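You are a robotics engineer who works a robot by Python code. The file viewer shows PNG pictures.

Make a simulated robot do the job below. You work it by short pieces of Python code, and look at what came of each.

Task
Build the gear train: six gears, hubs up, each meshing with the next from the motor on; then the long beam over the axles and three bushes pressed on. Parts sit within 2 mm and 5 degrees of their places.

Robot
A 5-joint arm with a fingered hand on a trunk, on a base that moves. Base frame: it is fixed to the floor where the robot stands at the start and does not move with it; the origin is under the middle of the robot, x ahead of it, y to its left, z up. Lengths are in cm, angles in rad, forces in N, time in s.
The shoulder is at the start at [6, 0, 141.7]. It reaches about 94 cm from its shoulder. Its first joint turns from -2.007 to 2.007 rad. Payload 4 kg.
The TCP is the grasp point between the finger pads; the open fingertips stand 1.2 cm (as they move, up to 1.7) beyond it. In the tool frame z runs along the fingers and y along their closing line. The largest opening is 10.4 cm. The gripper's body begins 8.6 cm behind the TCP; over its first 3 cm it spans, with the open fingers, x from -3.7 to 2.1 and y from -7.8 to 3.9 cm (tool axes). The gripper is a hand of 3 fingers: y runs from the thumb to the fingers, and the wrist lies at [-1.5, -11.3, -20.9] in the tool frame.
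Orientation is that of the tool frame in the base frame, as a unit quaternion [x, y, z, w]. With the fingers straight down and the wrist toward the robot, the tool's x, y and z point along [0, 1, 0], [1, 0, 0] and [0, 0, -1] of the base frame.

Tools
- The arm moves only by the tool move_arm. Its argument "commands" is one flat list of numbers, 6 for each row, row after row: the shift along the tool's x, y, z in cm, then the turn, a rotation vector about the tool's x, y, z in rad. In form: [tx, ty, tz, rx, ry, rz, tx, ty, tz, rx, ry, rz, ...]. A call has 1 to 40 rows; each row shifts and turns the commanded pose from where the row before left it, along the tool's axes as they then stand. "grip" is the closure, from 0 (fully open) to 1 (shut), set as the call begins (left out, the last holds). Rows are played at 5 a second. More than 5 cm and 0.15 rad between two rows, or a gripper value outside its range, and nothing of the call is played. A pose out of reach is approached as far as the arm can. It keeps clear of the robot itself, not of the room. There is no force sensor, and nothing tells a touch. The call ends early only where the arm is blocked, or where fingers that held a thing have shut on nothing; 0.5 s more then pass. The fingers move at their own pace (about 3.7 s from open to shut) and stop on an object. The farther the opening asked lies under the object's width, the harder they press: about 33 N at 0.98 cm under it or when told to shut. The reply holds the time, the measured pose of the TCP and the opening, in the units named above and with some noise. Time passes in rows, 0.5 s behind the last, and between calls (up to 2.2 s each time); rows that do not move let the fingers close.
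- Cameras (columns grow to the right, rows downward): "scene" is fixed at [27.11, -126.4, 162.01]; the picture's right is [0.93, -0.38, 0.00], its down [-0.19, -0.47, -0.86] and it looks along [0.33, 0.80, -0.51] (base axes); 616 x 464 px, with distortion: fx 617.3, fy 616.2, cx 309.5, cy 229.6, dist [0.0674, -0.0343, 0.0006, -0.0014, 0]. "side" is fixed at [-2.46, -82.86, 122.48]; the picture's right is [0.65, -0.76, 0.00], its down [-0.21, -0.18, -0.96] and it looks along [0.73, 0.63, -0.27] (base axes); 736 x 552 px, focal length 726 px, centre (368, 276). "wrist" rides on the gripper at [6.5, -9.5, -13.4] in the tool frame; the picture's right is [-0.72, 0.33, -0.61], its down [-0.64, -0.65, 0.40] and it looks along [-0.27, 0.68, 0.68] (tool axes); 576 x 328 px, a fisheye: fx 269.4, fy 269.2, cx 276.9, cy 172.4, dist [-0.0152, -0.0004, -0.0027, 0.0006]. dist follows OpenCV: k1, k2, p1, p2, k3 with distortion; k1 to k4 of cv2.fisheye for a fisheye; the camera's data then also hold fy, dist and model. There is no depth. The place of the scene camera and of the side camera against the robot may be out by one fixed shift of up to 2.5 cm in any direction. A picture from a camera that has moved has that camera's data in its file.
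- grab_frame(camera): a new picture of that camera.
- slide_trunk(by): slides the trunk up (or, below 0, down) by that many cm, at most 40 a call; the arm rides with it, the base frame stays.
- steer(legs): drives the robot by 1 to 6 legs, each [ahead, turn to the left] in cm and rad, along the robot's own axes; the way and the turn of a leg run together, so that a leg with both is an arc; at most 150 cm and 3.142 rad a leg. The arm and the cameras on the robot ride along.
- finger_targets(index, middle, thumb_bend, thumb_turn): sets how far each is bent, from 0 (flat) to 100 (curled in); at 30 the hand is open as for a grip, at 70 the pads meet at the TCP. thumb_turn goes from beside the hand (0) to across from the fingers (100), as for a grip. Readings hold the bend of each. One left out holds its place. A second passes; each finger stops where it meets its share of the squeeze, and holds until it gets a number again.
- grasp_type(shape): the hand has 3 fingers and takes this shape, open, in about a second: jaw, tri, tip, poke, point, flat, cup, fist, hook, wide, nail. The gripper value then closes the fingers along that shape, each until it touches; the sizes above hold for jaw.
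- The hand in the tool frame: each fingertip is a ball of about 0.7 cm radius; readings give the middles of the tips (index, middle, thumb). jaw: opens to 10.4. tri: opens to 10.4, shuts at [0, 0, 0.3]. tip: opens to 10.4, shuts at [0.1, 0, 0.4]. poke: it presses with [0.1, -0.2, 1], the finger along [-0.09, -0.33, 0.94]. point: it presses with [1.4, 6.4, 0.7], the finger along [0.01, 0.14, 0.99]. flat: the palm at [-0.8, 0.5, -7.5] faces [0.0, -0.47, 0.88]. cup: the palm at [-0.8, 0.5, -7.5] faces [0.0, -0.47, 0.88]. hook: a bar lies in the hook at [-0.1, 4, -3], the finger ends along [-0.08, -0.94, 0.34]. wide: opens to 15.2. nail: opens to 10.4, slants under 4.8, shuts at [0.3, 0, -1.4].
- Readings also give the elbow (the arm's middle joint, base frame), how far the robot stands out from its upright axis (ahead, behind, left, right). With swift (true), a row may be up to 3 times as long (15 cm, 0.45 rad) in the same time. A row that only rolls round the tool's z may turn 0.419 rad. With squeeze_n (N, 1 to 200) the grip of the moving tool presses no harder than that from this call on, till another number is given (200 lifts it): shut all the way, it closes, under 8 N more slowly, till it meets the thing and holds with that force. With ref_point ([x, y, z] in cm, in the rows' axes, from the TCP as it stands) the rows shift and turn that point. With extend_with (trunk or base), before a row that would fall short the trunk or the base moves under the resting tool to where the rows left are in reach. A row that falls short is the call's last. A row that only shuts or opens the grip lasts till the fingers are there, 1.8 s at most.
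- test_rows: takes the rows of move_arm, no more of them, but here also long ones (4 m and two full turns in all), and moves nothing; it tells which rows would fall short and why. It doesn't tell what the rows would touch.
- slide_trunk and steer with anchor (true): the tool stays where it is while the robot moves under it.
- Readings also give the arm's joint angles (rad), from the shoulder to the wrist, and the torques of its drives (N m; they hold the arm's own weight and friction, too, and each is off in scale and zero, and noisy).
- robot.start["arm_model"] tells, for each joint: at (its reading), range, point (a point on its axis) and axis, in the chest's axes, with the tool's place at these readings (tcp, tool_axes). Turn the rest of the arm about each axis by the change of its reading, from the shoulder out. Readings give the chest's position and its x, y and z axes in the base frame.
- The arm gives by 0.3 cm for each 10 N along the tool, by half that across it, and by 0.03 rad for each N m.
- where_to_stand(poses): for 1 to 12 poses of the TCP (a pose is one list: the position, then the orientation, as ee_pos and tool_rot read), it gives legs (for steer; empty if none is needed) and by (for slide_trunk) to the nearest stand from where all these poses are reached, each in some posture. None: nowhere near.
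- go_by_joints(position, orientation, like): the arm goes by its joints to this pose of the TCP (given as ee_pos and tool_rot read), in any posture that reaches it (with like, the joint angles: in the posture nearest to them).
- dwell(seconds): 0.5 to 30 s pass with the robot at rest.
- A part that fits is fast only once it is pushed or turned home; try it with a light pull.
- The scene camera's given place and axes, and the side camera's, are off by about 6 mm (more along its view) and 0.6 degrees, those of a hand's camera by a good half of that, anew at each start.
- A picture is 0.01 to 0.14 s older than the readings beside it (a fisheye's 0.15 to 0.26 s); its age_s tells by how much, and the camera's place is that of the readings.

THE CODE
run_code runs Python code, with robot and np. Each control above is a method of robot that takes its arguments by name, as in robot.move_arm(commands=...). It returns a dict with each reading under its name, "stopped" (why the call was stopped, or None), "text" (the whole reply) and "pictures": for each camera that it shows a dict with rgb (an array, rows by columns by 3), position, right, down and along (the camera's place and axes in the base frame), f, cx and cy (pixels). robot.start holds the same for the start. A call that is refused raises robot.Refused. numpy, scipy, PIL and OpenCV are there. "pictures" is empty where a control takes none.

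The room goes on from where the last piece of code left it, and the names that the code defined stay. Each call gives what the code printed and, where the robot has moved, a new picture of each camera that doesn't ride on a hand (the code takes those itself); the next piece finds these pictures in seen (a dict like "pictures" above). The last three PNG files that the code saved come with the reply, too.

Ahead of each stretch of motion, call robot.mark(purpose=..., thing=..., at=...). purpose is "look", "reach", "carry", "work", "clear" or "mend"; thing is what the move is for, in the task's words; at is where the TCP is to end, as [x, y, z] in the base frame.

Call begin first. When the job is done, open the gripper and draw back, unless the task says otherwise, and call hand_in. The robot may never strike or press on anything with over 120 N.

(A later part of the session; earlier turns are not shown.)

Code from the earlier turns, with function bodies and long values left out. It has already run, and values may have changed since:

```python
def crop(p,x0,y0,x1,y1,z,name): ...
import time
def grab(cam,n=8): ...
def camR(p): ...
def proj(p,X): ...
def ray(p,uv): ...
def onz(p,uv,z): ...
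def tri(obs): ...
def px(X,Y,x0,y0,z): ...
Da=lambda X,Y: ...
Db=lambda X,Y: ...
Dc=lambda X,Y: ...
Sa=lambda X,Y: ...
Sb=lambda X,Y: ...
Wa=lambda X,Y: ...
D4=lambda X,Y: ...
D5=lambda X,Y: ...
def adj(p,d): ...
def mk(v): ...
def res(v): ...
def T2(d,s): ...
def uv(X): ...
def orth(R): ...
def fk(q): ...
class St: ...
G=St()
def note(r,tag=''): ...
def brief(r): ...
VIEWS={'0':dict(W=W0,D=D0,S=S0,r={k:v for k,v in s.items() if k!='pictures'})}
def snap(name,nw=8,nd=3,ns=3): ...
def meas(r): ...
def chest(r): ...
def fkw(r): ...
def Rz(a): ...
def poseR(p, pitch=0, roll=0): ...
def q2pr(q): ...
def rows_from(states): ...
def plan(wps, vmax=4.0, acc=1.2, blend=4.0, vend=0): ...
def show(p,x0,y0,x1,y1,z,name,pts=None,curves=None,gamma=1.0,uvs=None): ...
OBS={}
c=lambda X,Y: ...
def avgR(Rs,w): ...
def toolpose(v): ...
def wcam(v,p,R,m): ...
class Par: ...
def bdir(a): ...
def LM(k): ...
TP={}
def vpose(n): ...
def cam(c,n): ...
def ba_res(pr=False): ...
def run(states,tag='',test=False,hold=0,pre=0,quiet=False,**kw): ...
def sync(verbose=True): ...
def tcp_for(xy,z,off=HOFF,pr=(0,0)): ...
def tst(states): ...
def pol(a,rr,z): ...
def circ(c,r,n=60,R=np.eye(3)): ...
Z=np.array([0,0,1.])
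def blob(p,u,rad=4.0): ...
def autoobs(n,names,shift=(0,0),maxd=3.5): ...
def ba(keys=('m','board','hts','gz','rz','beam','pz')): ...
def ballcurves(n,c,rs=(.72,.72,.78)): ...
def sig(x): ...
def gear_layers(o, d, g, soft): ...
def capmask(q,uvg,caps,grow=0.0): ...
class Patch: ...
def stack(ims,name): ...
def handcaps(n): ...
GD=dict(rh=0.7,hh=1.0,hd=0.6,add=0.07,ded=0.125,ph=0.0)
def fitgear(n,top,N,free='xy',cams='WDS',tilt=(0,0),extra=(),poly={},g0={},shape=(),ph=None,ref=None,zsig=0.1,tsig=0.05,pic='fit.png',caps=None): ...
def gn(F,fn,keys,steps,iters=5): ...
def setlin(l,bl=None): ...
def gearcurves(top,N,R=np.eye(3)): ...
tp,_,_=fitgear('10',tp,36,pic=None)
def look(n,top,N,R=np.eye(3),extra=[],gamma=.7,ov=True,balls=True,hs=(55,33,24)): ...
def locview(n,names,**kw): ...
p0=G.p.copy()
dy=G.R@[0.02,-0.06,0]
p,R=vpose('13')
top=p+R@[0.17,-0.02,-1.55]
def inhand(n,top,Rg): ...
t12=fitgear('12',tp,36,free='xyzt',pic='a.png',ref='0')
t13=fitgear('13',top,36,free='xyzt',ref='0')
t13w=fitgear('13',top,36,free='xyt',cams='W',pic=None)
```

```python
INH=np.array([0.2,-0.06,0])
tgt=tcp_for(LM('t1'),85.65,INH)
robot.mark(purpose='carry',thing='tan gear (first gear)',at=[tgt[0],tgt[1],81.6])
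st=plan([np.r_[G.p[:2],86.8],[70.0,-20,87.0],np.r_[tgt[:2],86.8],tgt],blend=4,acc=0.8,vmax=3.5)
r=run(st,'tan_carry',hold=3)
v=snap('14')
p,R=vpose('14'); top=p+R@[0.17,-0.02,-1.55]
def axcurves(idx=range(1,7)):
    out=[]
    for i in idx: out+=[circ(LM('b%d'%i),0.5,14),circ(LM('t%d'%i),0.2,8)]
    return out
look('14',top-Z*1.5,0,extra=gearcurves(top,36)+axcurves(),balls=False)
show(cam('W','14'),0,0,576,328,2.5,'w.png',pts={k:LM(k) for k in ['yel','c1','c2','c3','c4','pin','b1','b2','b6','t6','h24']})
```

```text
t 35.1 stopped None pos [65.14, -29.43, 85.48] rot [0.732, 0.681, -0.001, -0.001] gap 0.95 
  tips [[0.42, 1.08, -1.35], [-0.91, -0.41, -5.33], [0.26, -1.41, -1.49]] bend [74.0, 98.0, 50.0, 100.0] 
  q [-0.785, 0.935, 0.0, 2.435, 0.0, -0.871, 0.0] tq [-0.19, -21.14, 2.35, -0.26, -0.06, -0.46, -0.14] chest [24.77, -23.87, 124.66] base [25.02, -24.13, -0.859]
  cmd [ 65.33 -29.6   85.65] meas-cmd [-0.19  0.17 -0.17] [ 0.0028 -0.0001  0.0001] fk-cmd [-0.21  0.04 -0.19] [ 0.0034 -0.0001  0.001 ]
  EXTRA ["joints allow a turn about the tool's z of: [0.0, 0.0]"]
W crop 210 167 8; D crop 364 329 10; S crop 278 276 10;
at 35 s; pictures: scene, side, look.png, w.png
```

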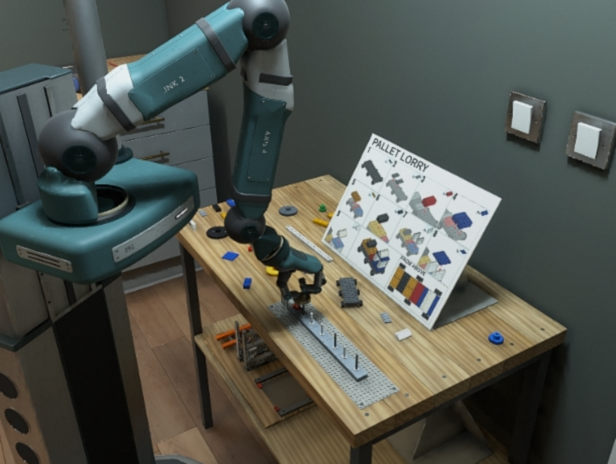

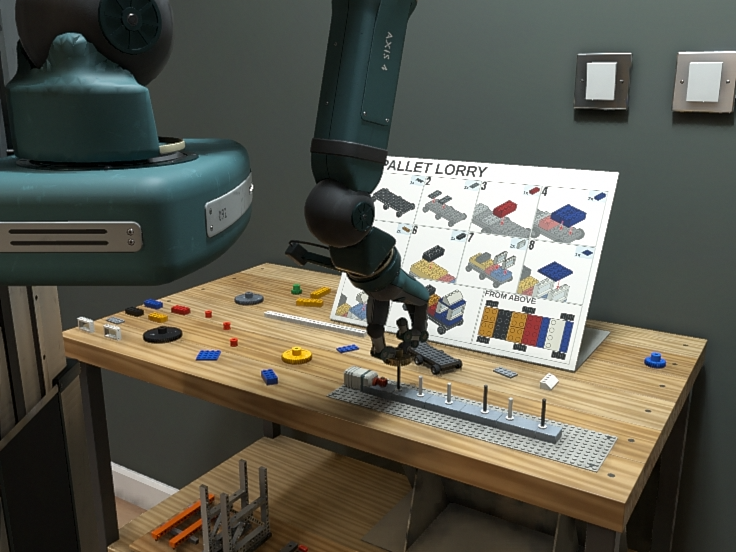

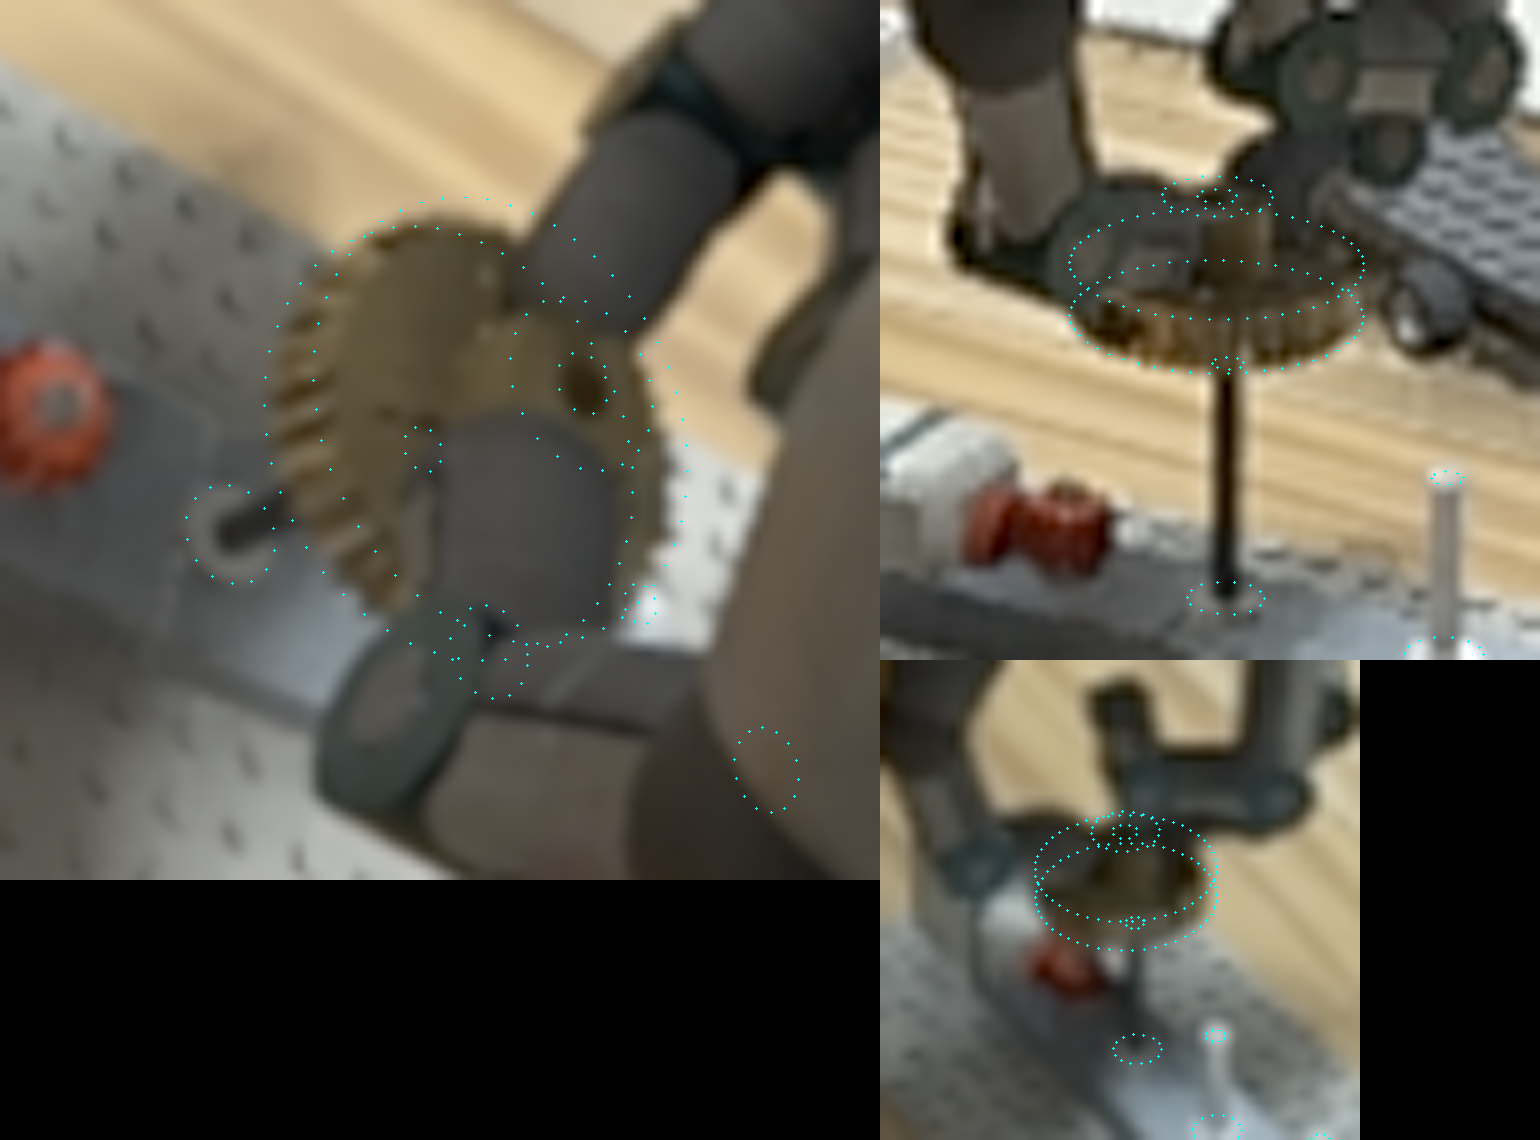

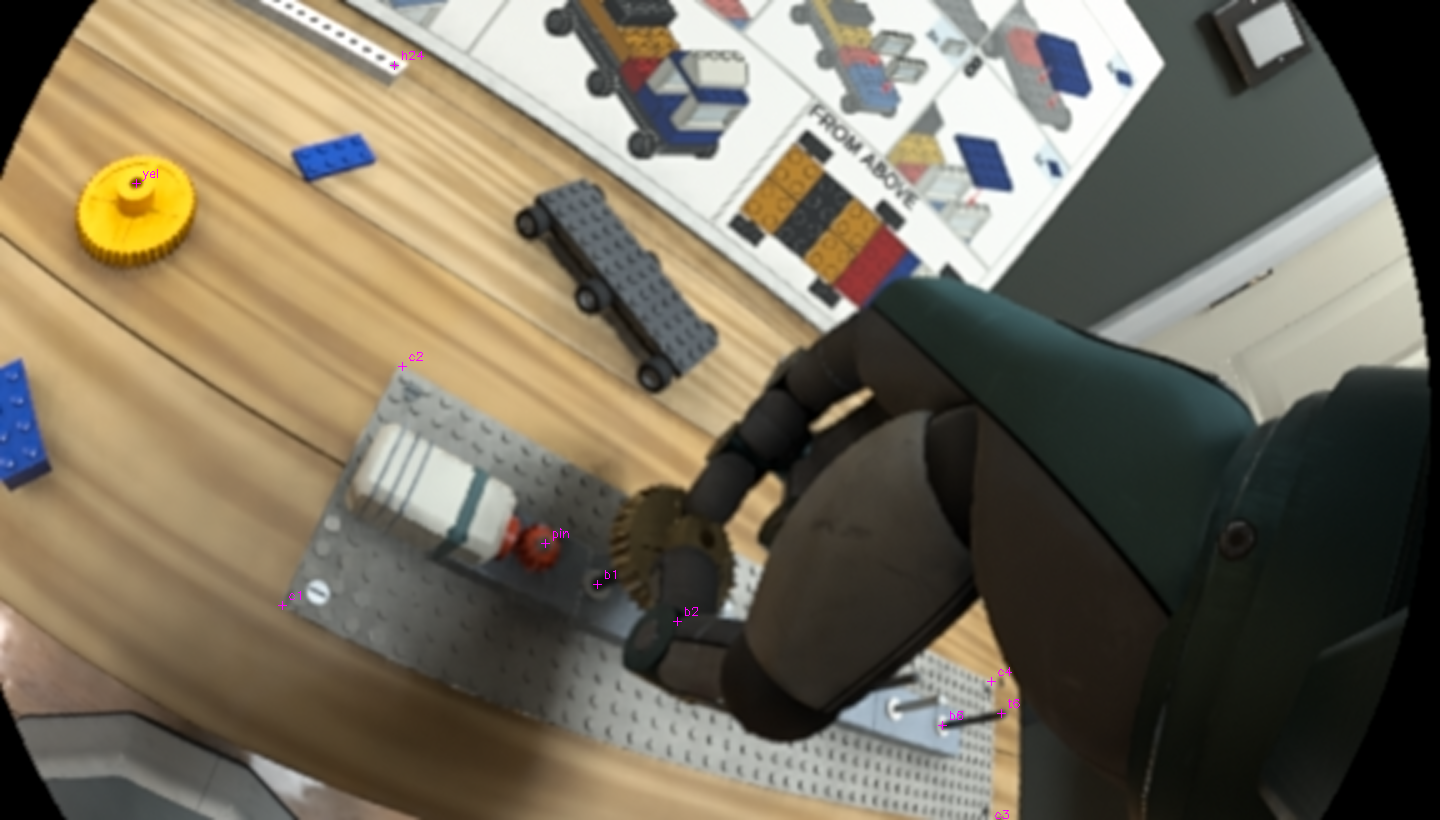

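```python
v=snap('14',nw=24,nd=6,ns=6); TP.pop('14',None)
show(cam('W','14'),200,180,310,270,12,'W.png',gamma=.55)
show(cam('D','14'),372,338,428,396,18,'D.png',gamma=.55)
show(cam('W','14'),335,250,410,328,12,'a.png',gamma=.8)
```

```text
at 35 s; pictures: W.png, D.png, a.png
```

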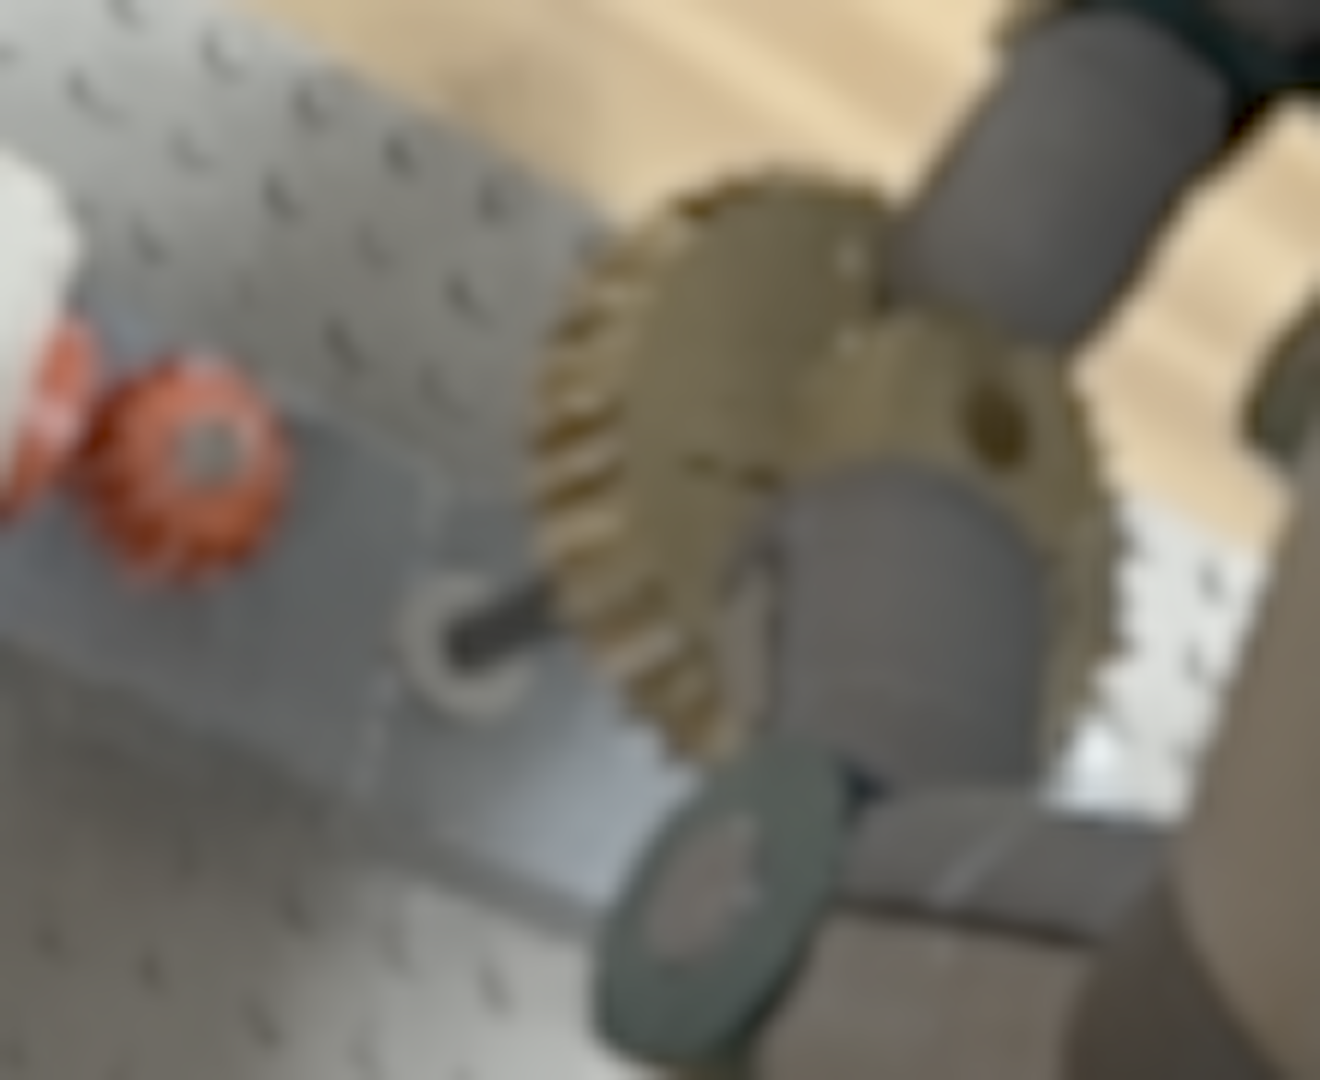

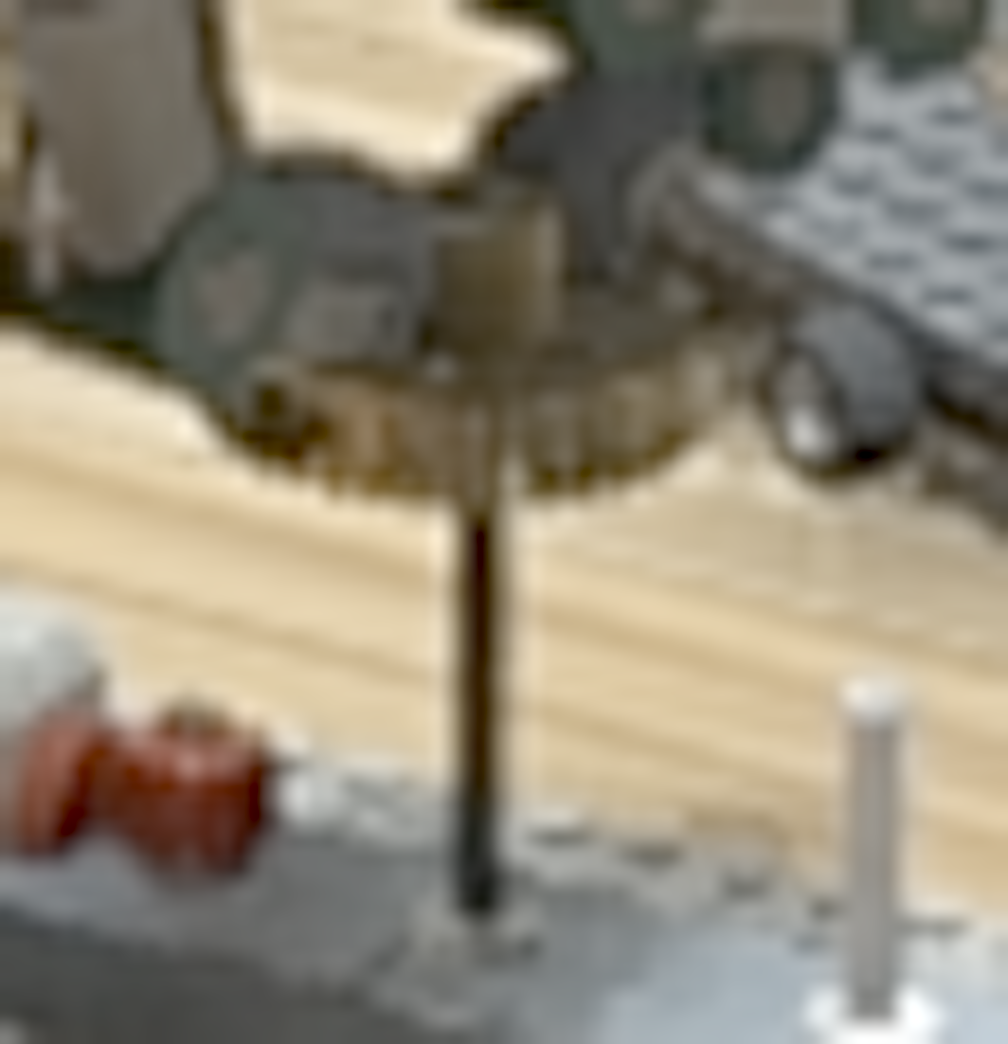

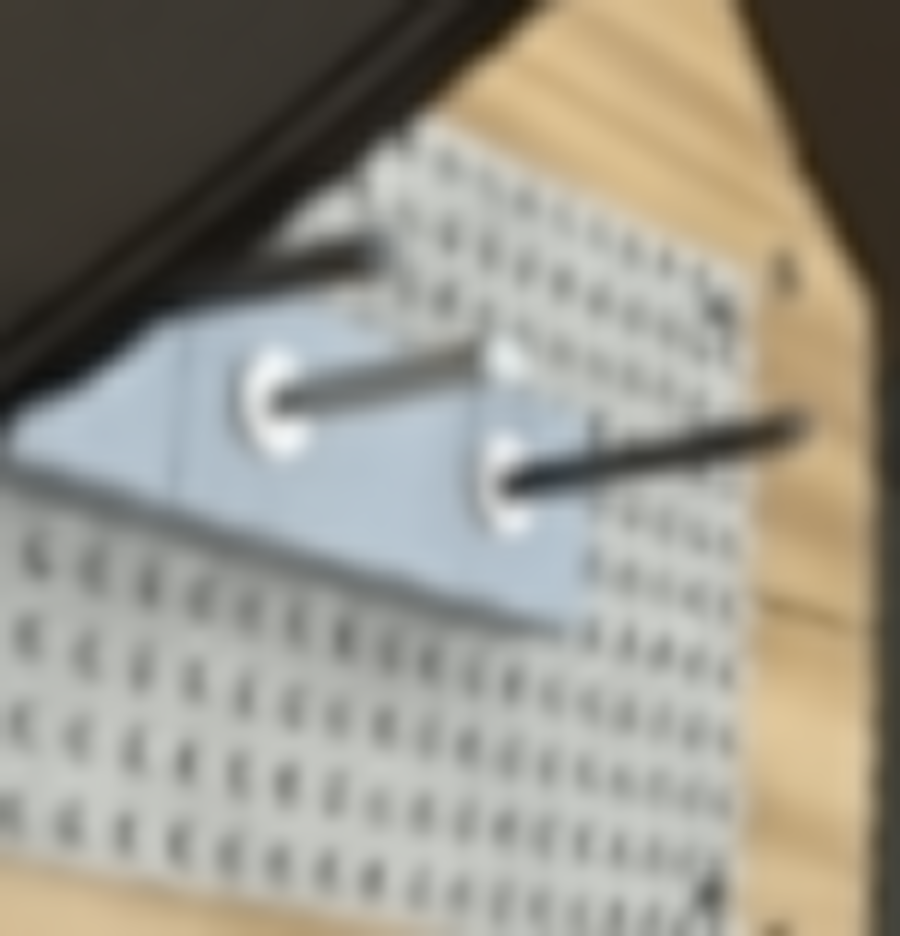

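```python
a=lambda X,Y:px(X,Y,200,180,12); b=lambda X,Y:px(X,Y,335,250,12)
OBS[('W','14')]=dict(pin=a(212,452),b1=a(474,643),t2=a(1094,757),b5=b(280,402),t5=b(504,358),b6=b(510,485),t6=b(800,426),t4=b(378,258))
autoobs('14',['yel','h24','h23','h14'])
ba(('m','board','hts','gz','beam','v14'))
def rep(key):
    o=OBS[key]; print({k:(proj(cam(*key),LM(k))[0]-u).round(1).tolist() for k,u in o.items()})
rep(('W','14'))
def handcaps(n):
    p,R=vpose(n); r=VIEWS[n]['r']; i,m,t=np.array(r['fingertips']); T=lambda x:p+R@np.array(x)
    k=t+[-0.05,-1.72,0.02]
    cs=[(t,t+[0,-1.3,0],0.76),(t+[0.35,-0.2,0.4],t+[0.35,-1.3,0.4],0.36),(t+[-0.35,-0.2,0.4],t+[-0.35,-1.3,0.4],0.36),(k+[0.55,0,0],k+[-0.55,0,0],0.72),(k,[0.1,-3.6,-4.5],0.75),([0,-3.8,-5],[0,-4.3,-9],1.2),
        (i,i+[0.05,1.3,-1.1],0.62),(i+[0.05,1.3,-1.1],[0.8,3.6,-4.5],0.75),(m,m+[0,1,1.5],0.7),(m+[0,1,1.5],m+[0,3.4,1],0.85)]
    return [(T(a),T(b),rr) for a,b,rr in cs]
def offs(i,top,Rg):
    bot=top-1.63*Rg[:,2]; print('bottom-axle tip',(bot-LM('t%d'%i)).round(3),'top-axle',(top-LM('t%d'%i)).round(3),'axis',Rg[:,2].round(3))
    return bot-LM('t%d'%i)
p,R=vpose('14'); top=p+R@[0.17,-0.02,-1.55]
d=lambda X,Y:px(X,Y,372,338,18)
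pl=dict(D=[[d(600,100),d(1000,100),d(1000,500),d(760,450),d(740,300),d(600,240)]])
t=fitgear('14',top,36,free='xyzt',tilt=(0,0.06),tsig=.1,poly=pl); inhand('14',*t[:2]); offs(1,*t[:2])
t2=fitgear('14',t[0],36,free='xyt',cams='W',tilt=(0,0.06),tsig=.1,pic=None); offs(1,*t2[:2])
look('14',t[0]-Z*1.5,0,extra=gearcurves(t[0],36,t[1])+axcurves(),balls=False)
```

```text
yel [-0.  -0.1]; h24 [0.  0.1]; h23 [0.1 0.1]; 
cost 83.67097930587188
m [-0.0525, -0.1292, -0.1628, 0.004, -0.0013, -0.0014] [0.042, 0.047, 0.052, 0.001, 0.001, 0.001]
board [65.2791, -29.4002, 81.5116, 0.1509] [0.048, 0.045, 0.053, 0.002]
hts [3.2707, 2.4247, 0.9754] [0.021, 0.022, 0.032]
gz [81.7263] [0.059]
beam [78.0234, -1.2372, 80.7828, 0.181] [0.061, 0.051, 0.067, 0.003]
v14 [0.0201, 0.0182, -0.0278, 0.0004, -0.0001, 0.0] [0.028, 0.026, 0.029, 0.001, 0.001, 0.001]
{'pin': [0.6, 0.0], 'b1': [-0.2, 0.4], 't2': [-0.4, -0.4], 'b5': [0.1, 0.1], 't5': [-0.1, 0.1], 'b6': [0.1, -0.1], 't6': [-0.3, 0.2], 't4': [0.0, -0.3], 'yel': [-0.0, 0.1], 'h24': [0.1, -0.1], 'h23': [-0.0, -0.1]}
fit {'xy': ([65.128, -29.327], [0.018, 0.011]), 'z': ([87.025], [0.014]), 't': ([0.01, 0.067], [0.006, 0.007]), 'ph': ([0.067], [0.147])} {'W': np.float64(4.3), 'D': np.float64(11.7), 'S': np.float64(7.3)}
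in hand: top [ 0.161 -0.035 -1.532] axis [-0.005  0.063 -0.998] bottom [ 0.168 -0.139  0.094]
bottom-axle tip [-0.259  0.089  0.617] top-axle [-0.151  0.073  2.243] axis [ 0.067 -0.01   0.998]
fit {'xy': ([65.179, -29.344], [0.014, 0.01]), 't': ([0.015, 0.095], [0.006, 0.008]), 'ph': ([-0.063], [0.142])} {'W': np.float64(4.2)}
bottom-axle tip [-0.254  0.081  0.62 ] top-axle [-0.1    0.057  2.243] axis [ 0.094 -0.015  0.995]
W crop 209 168 8; D crop 364 329 10; S crop 278 276 10;
at 35 s; pictures: fit.png, look.png
```

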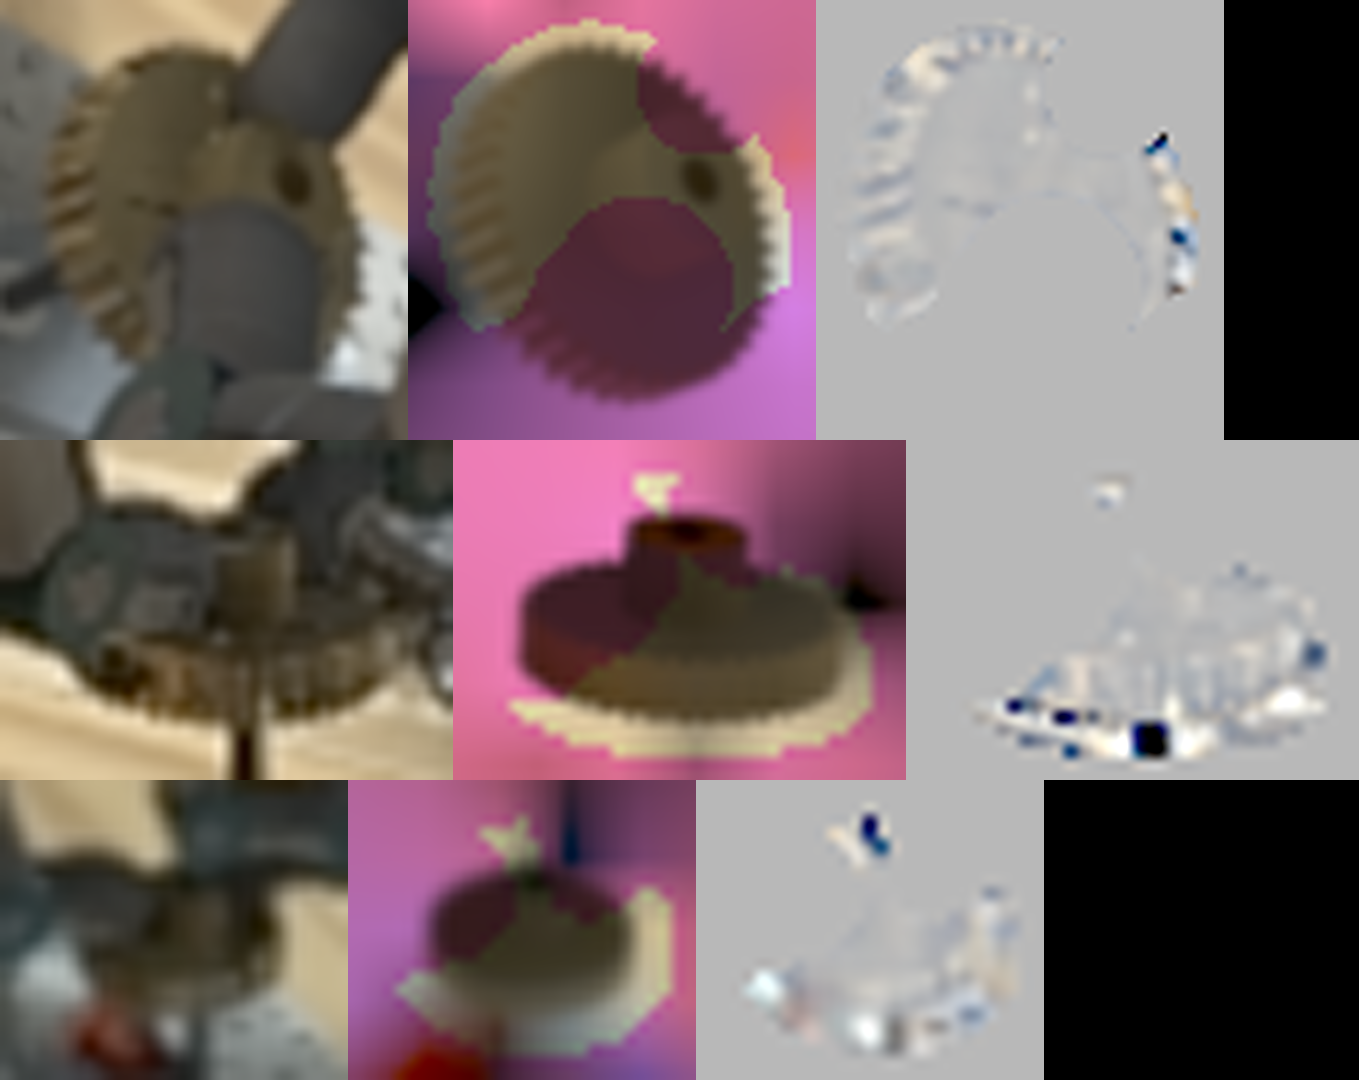

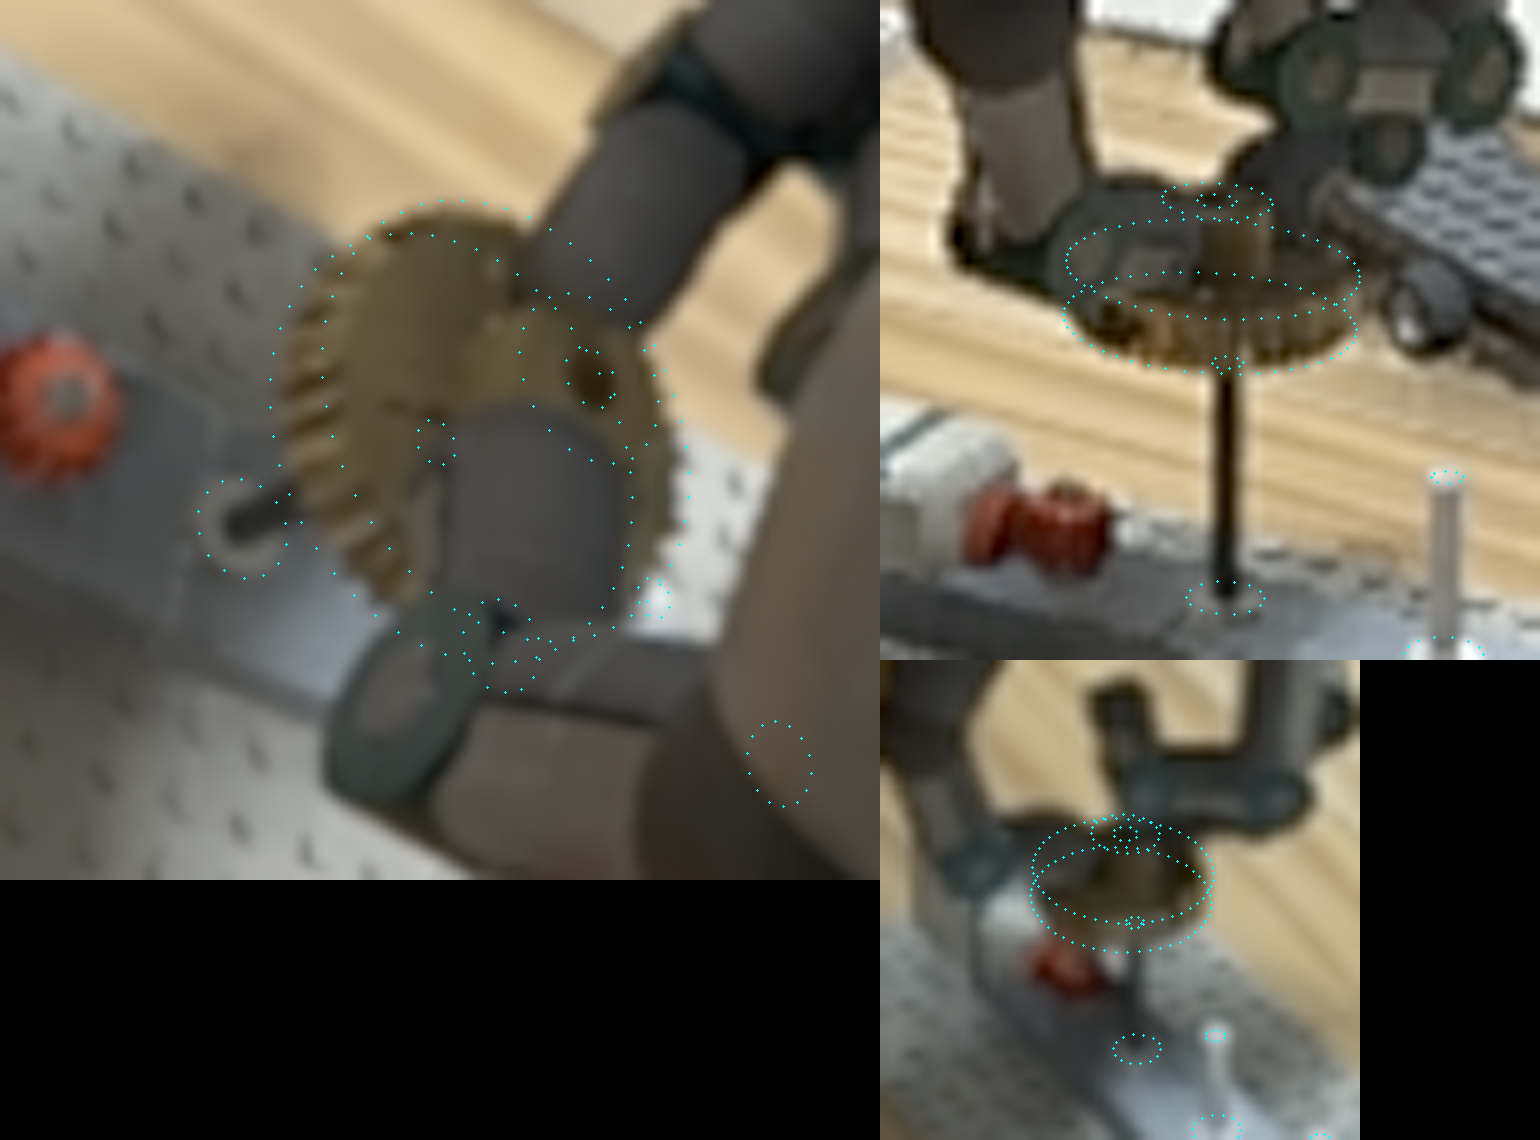

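```python
def gear_layers(o,d,g,soft):
    def at(z):
        t=(z-o[2])/d[...,2]; x=o[0]+t*d[...,0]; y=o[1]+t*d[...,1]; return x,y
    def seg(z0,z1):
        x0,y0=at(z0); x1,y1=at(z1); dx,dy=x1-x0,y1-y0
        t=np.clip(-(x0*dx+y0*dy)/(dx*dx+dy*dy+1e-9),0,1); return np.hypot(x0+t*dx,y0+t*dy)
    r0=np.hypot(*at(0)); HT=sig((g['rh']-r0)/soft); hole=sig((g['ro']-r0)/soft); HS=np.maximum(sig((g['rh']-seg(0,-g['hh']-g['rec']*(g['N']>0)))/soft),HT)
    out=dict(hole=hole,htop=HT-hole,hside=HS-HT); cov=HS
    N=g['N']
    if N:
        rp=N*.05; rr=rp-g['ded']; acc=np.zeros_like(r0); cl={k:acc.copy() for k in('tip','gl','gr','bev')}; nz=g.get('nz',17)
        for i,z in enumerate(np.linspace(0,g['hd'],nz)):
            e=min(z,g['hd']-z); rt=rp+g['add']-g['cr']*max(0,1-e/g['ch']); bv=float(np.clip((g['ch']-z)/(g['hd']/(nz-1))+1,0,1))
            x,y=at(-g['hh']-z); rho=np.hypot(x,y); ph=(np.arctan2(y,x)*N-g['ph'])/(2*np.pi); sa=(ph-np.round(ph))*0.31416; a=abs(sa)
            hw=g['hw']-0.33*(rho-rp)
            ins=np.maximum(sig((rr-rho)/soft),sig((rt-rho)/soft)*sig((hw-a)/soft)); new=np.clip(ins-acc,0,1); acc=acc+new
            if i==0: out['top']=new*(1-HS)
            else:
                f=np.clip((rho-rr)/max(rt-rr,0.02),0,1)**3; lr=sig(sa/0.03)
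                cl['bev']+=new*f*bv; cl['tip']+=new*f*(1-bv); cl['gl']+=new*(1-f)*lr; cl['gr']+=new*(1-f)*(1-lr)
        for k in cl: out[k]=cl[k]*(1-HS)
        cov=HS+acc*(1-HS)
    out['bg']=1-cov
    return out
GD.update(ro=0.255,rec=0.03,hw=0.068,ch=0.2,cr=0.08,add=0.085,hh=0.86,hd=0.8)
SH=('hh','hd','add','ded','ch','cr','rec','hw')
t0=time.time()
fitgear('14',LM('yel'),44,cams='W',shape=SH,pic='a.png',caps=[])
fitgear('3',LM('yel'),44,cams='W',shape=SH,pic=None,caps=[])
fitgear('12',LM('blk'),60,cams='W',shape=SH,pic='b.png',caps=[])
fitgear('5',LM('blk'),60,cams='W',shape=SH,pic=None,caps=[])
fitgear('11',tp,36,cams='W',shape=SH,pic='c.png')
print(time.time()-t0)
```

```text
fit {'xy': ([66.127, -9.536], [0.004, 0.005]), 'ph': ([3.704], [0.194]), 'hh': ([0.876], [0.009]), 'hd': ([0.84], [0.032]), 'add': ([0.111], [0.016]), 'ded': ([0.088], [0.012]), 'ch': ([0.163], [0.025]), 'cr': ([0.154], [0.016]), 'rec': ([0.059], [0.017]), 'hw': ([0.084], [0.016])} {'W': np.float64(5.5)}
fit {'xy': ([66.116, -9.563], [0.007, 0.006]), 'ph': ([3.996], [0.26]), 'hh': ([0.901], [0.01]), 'hd': ([0.823], [0.021]), 'add': ([0.105], [0.014]), 'ded': ([0.089], [0.021]), 'ch': ([0.188], [0.024]), 'cr': ([0.155], [0.015]), 'rec': ([0.036], [0.015]), 'hw': ([0.106], [0.018])} {'W': np.float64(6.4)}
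fit {'xy': ([58.467, 13.402], [0.001, 0.003]), 'ph': ([1.247], [0.023]), 'hh': ([0.916], [0.004]), 'hd': ([0.796], [0.007]), 'add': ([0.105], [0.004]), 'ded': ([0.118], [0.003]), 'ch': ([0.121], [0.007]), 'cr': ([0.132], [0.004]), 'rec': ([-0.009], [0.016]), 'hw': ([0.048], [0.002])} {'W': np.float64(2.4)}
fit {'xy': ([58.468, 13.397], [0.002, 0.006]), 'ph': ([1.41], [0.07]), 'hh': ([0.912], [0.01]), 'hd': ([0.759], [0.014]), 'add': ([0.088], [0.004]), 'ded': ([0.128], [0.007]), 'ch': ([0.114], [0.01]), 'cr': ([0.153], [0.007]), 'rec': ([0.04], [0.023]), 'hw': ([0.065], [0.005])} {'W': np.float64(2.8)}
fit {'xy': ([70.092, 5.145], [0.008, 0.006]), 'ph': ([-0.141], [0.148]), 'hh': ([0.918], [0.014]), 'hd': ([0.804], [0.052]), 'add': ([0.078], [0.02]), 'ded': ([0.096], [0.011]), 'ch': ([0.28], [0.03]), 'cr': ([0.086], [0.03]), 'rec': ([0.148], [0.051]), 'hw': ([0.047], [0.013])} {'W': np.float64(3.5)}
20.684900522232056
at 35 s; pictures: a.png, b.png, c.png
```

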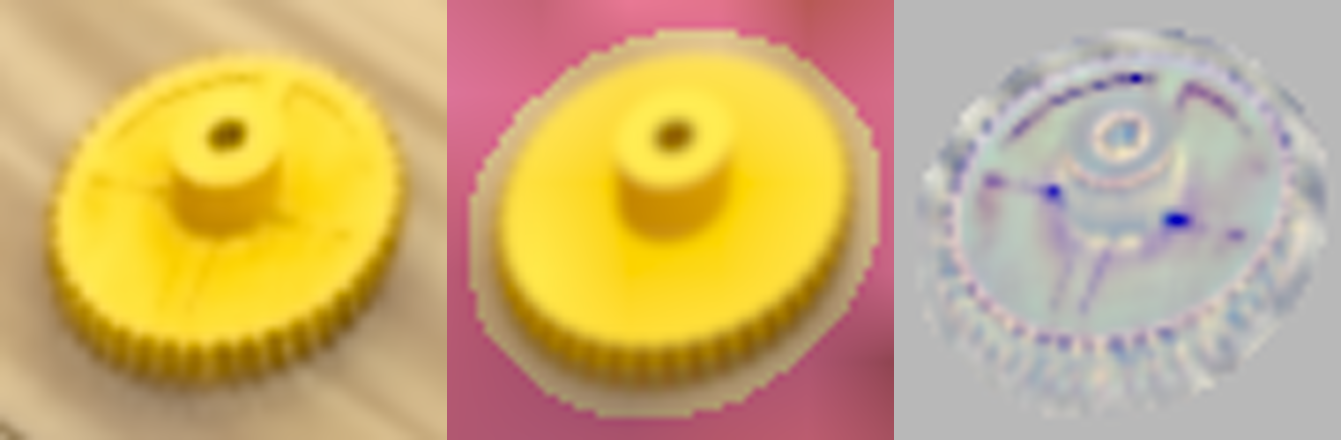

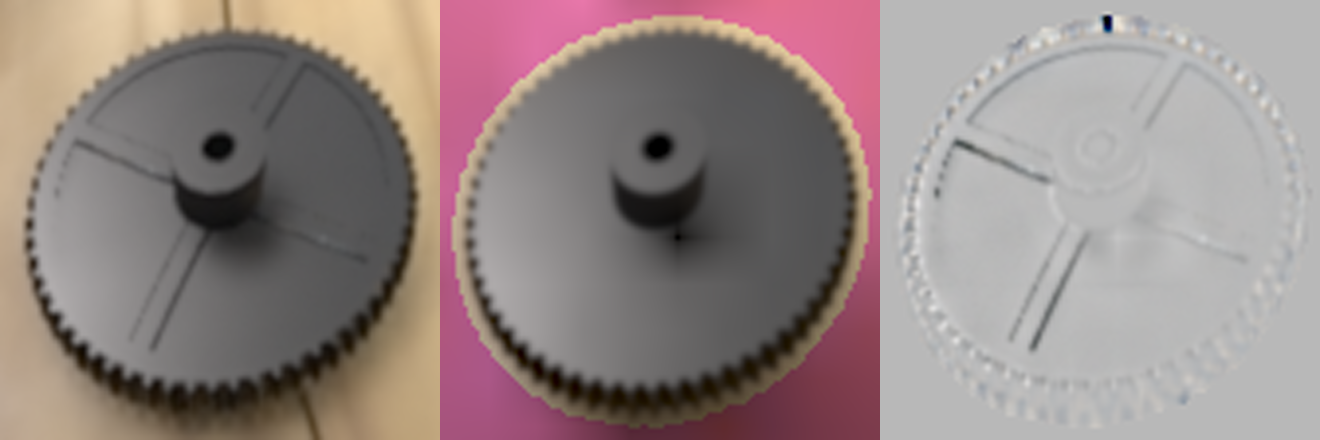

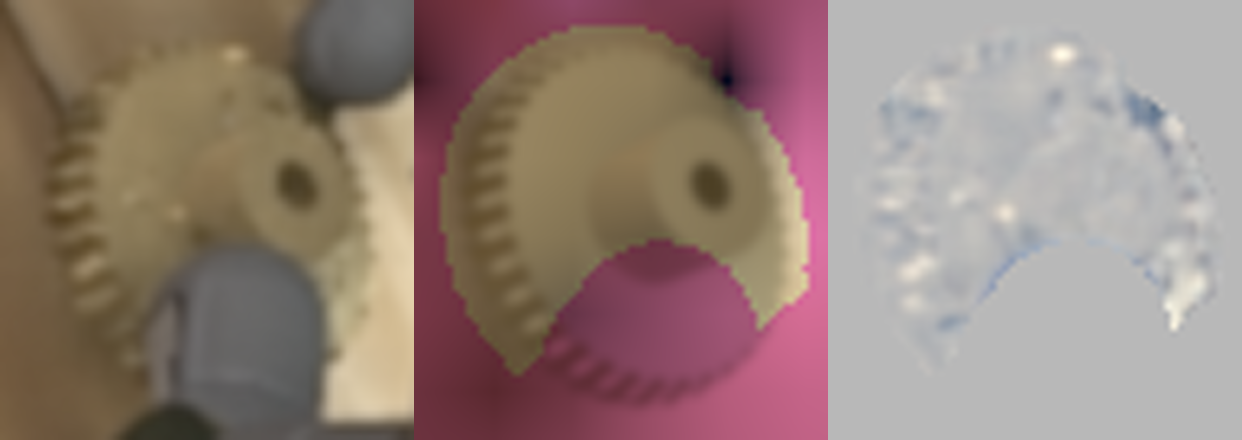

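```python
GD.update(hh=0.9,hd=0.8,add=0.097,ded=0.118,ch=0.15,cr=0.145,rec=0.04,hw=0.058,nz=17)
def gearcurves(top,N,R=np.eye(3)):
    z=R[:,2]; return [circ(top,0.7,20,R),circ(top,0.25,8,R),circ(top-z*1.05,N*.05+.09,50,R),circ(top-z*1.55,N*.05+.09,50,R)]
def inhand(n,top,Rg,h=1.7):
    p,R=vpose(n); a=R.T@(top-p); ax=R.T@Rg[:,2]; print('in hand: top',a.round(3),'axis',ax.round(3),'bottom',(a-h*ax).round(3)); return a,ax
def offs(i,top,Rg,h=1.7):
    bot=top-h*Rg[:,2]; print('bottom-axle tip',(bot-LM('t%d'%i)).round(3),'top-axle',(top-LM('t%d'%i)).round(3),'axis',Rg[:,2].round(3))
    return bot-LM('t%d'%i)
t=fitgear('12',tp,36,free='xyt',cams='W',pic=None); inhand('12',*t[:2])
t=fitgear('13',t13[0],36,free='xyt',cams='W',pic=None); inhand('13',*t[:2])
pl['D'].append([d(440,505),d(530,505),d(530,700),d(440,700)])
p,R=vpose('14'); top=p+R@[0.17,-0.02,-1.55]
t2=fitgear('14',top,36,free='xyt',cams='W',tilt=(0,0.04),tsig=.1,pic=None); offs(1,*t2[:2])
t=fitgear('14',top,36,free='xyzt',tilt=(0,0.04),tsig=.1,poly=pl,ref='0'); inhand('14',*t[:2]); offs(1,*t[:2])
look('14',t[0]-Z*1.5,0,extra=gearcurves(t[0],36,t[1])+axcurves(),balls=False)
```

```text
fit {'xy': ([70.039, 5.051], [0.009, 0.01]), 't': ([0.052, 0.045], [0.01, 0.009]), 'ph': ([2.298], [0.211])} {'W': np.float64(4.0)}
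in hand: top [ 0.149 -0.065 -1.528] axis [-0.069  0.004 -0.998] bottom [ 0.267 -0.073  0.168]
fit {'xy': ([70.077, 5.108], [0.01, 0.01]), 't': ([0.009, 0.063], [0.011, 0.009]), 'ph': ([1.015], [0.276])} {'W': np.float64(4.1)}
in hand: top [ 0.162 -0.05  -1.537] axis [-0.045  0.043 -0.998] bottom [ 0.239 -0.123  0.16 ]
fit {'xy': ([65.131, -29.345], [0.014, 0.013]), 't': ([0.014, 0.052], [0.006, 0.007]), 'ph': ([-0.123], [0.195])} {'W': np.float64(4.1)}
bottom-axle tip [-0.237  0.079  0.563] top-axle [-0.148  0.055  2.261] axis [ 0.052 -0.014  0.999]
fit {'xy': ([65.099, -29.326], [0.013, 0.008]), 'z': ([87.064], [0.009]), 't': ([0.011, 0.046], [0.006, 0.004]), 'ph': ([-0.124], [0.171])} {'W': np.float64(4.0), 'D': np.float64(5.8), 'S': np.float64(7.0)}
in hand: top [ 0.16  -0.064 -1.571] axis [-0.008  0.043 -0.999] bottom [ 0.173 -0.137  0.127]
bottom-axle tip [-0.258  0.094  0.584] top-axle [-0.18   0.074  2.282] axis [ 0.046 -0.011  0.999]
W crop 210 168 8; D crop 364 329 10; S crop 278 276 10;
at 35 s; pictures: fit.png, look.png
```

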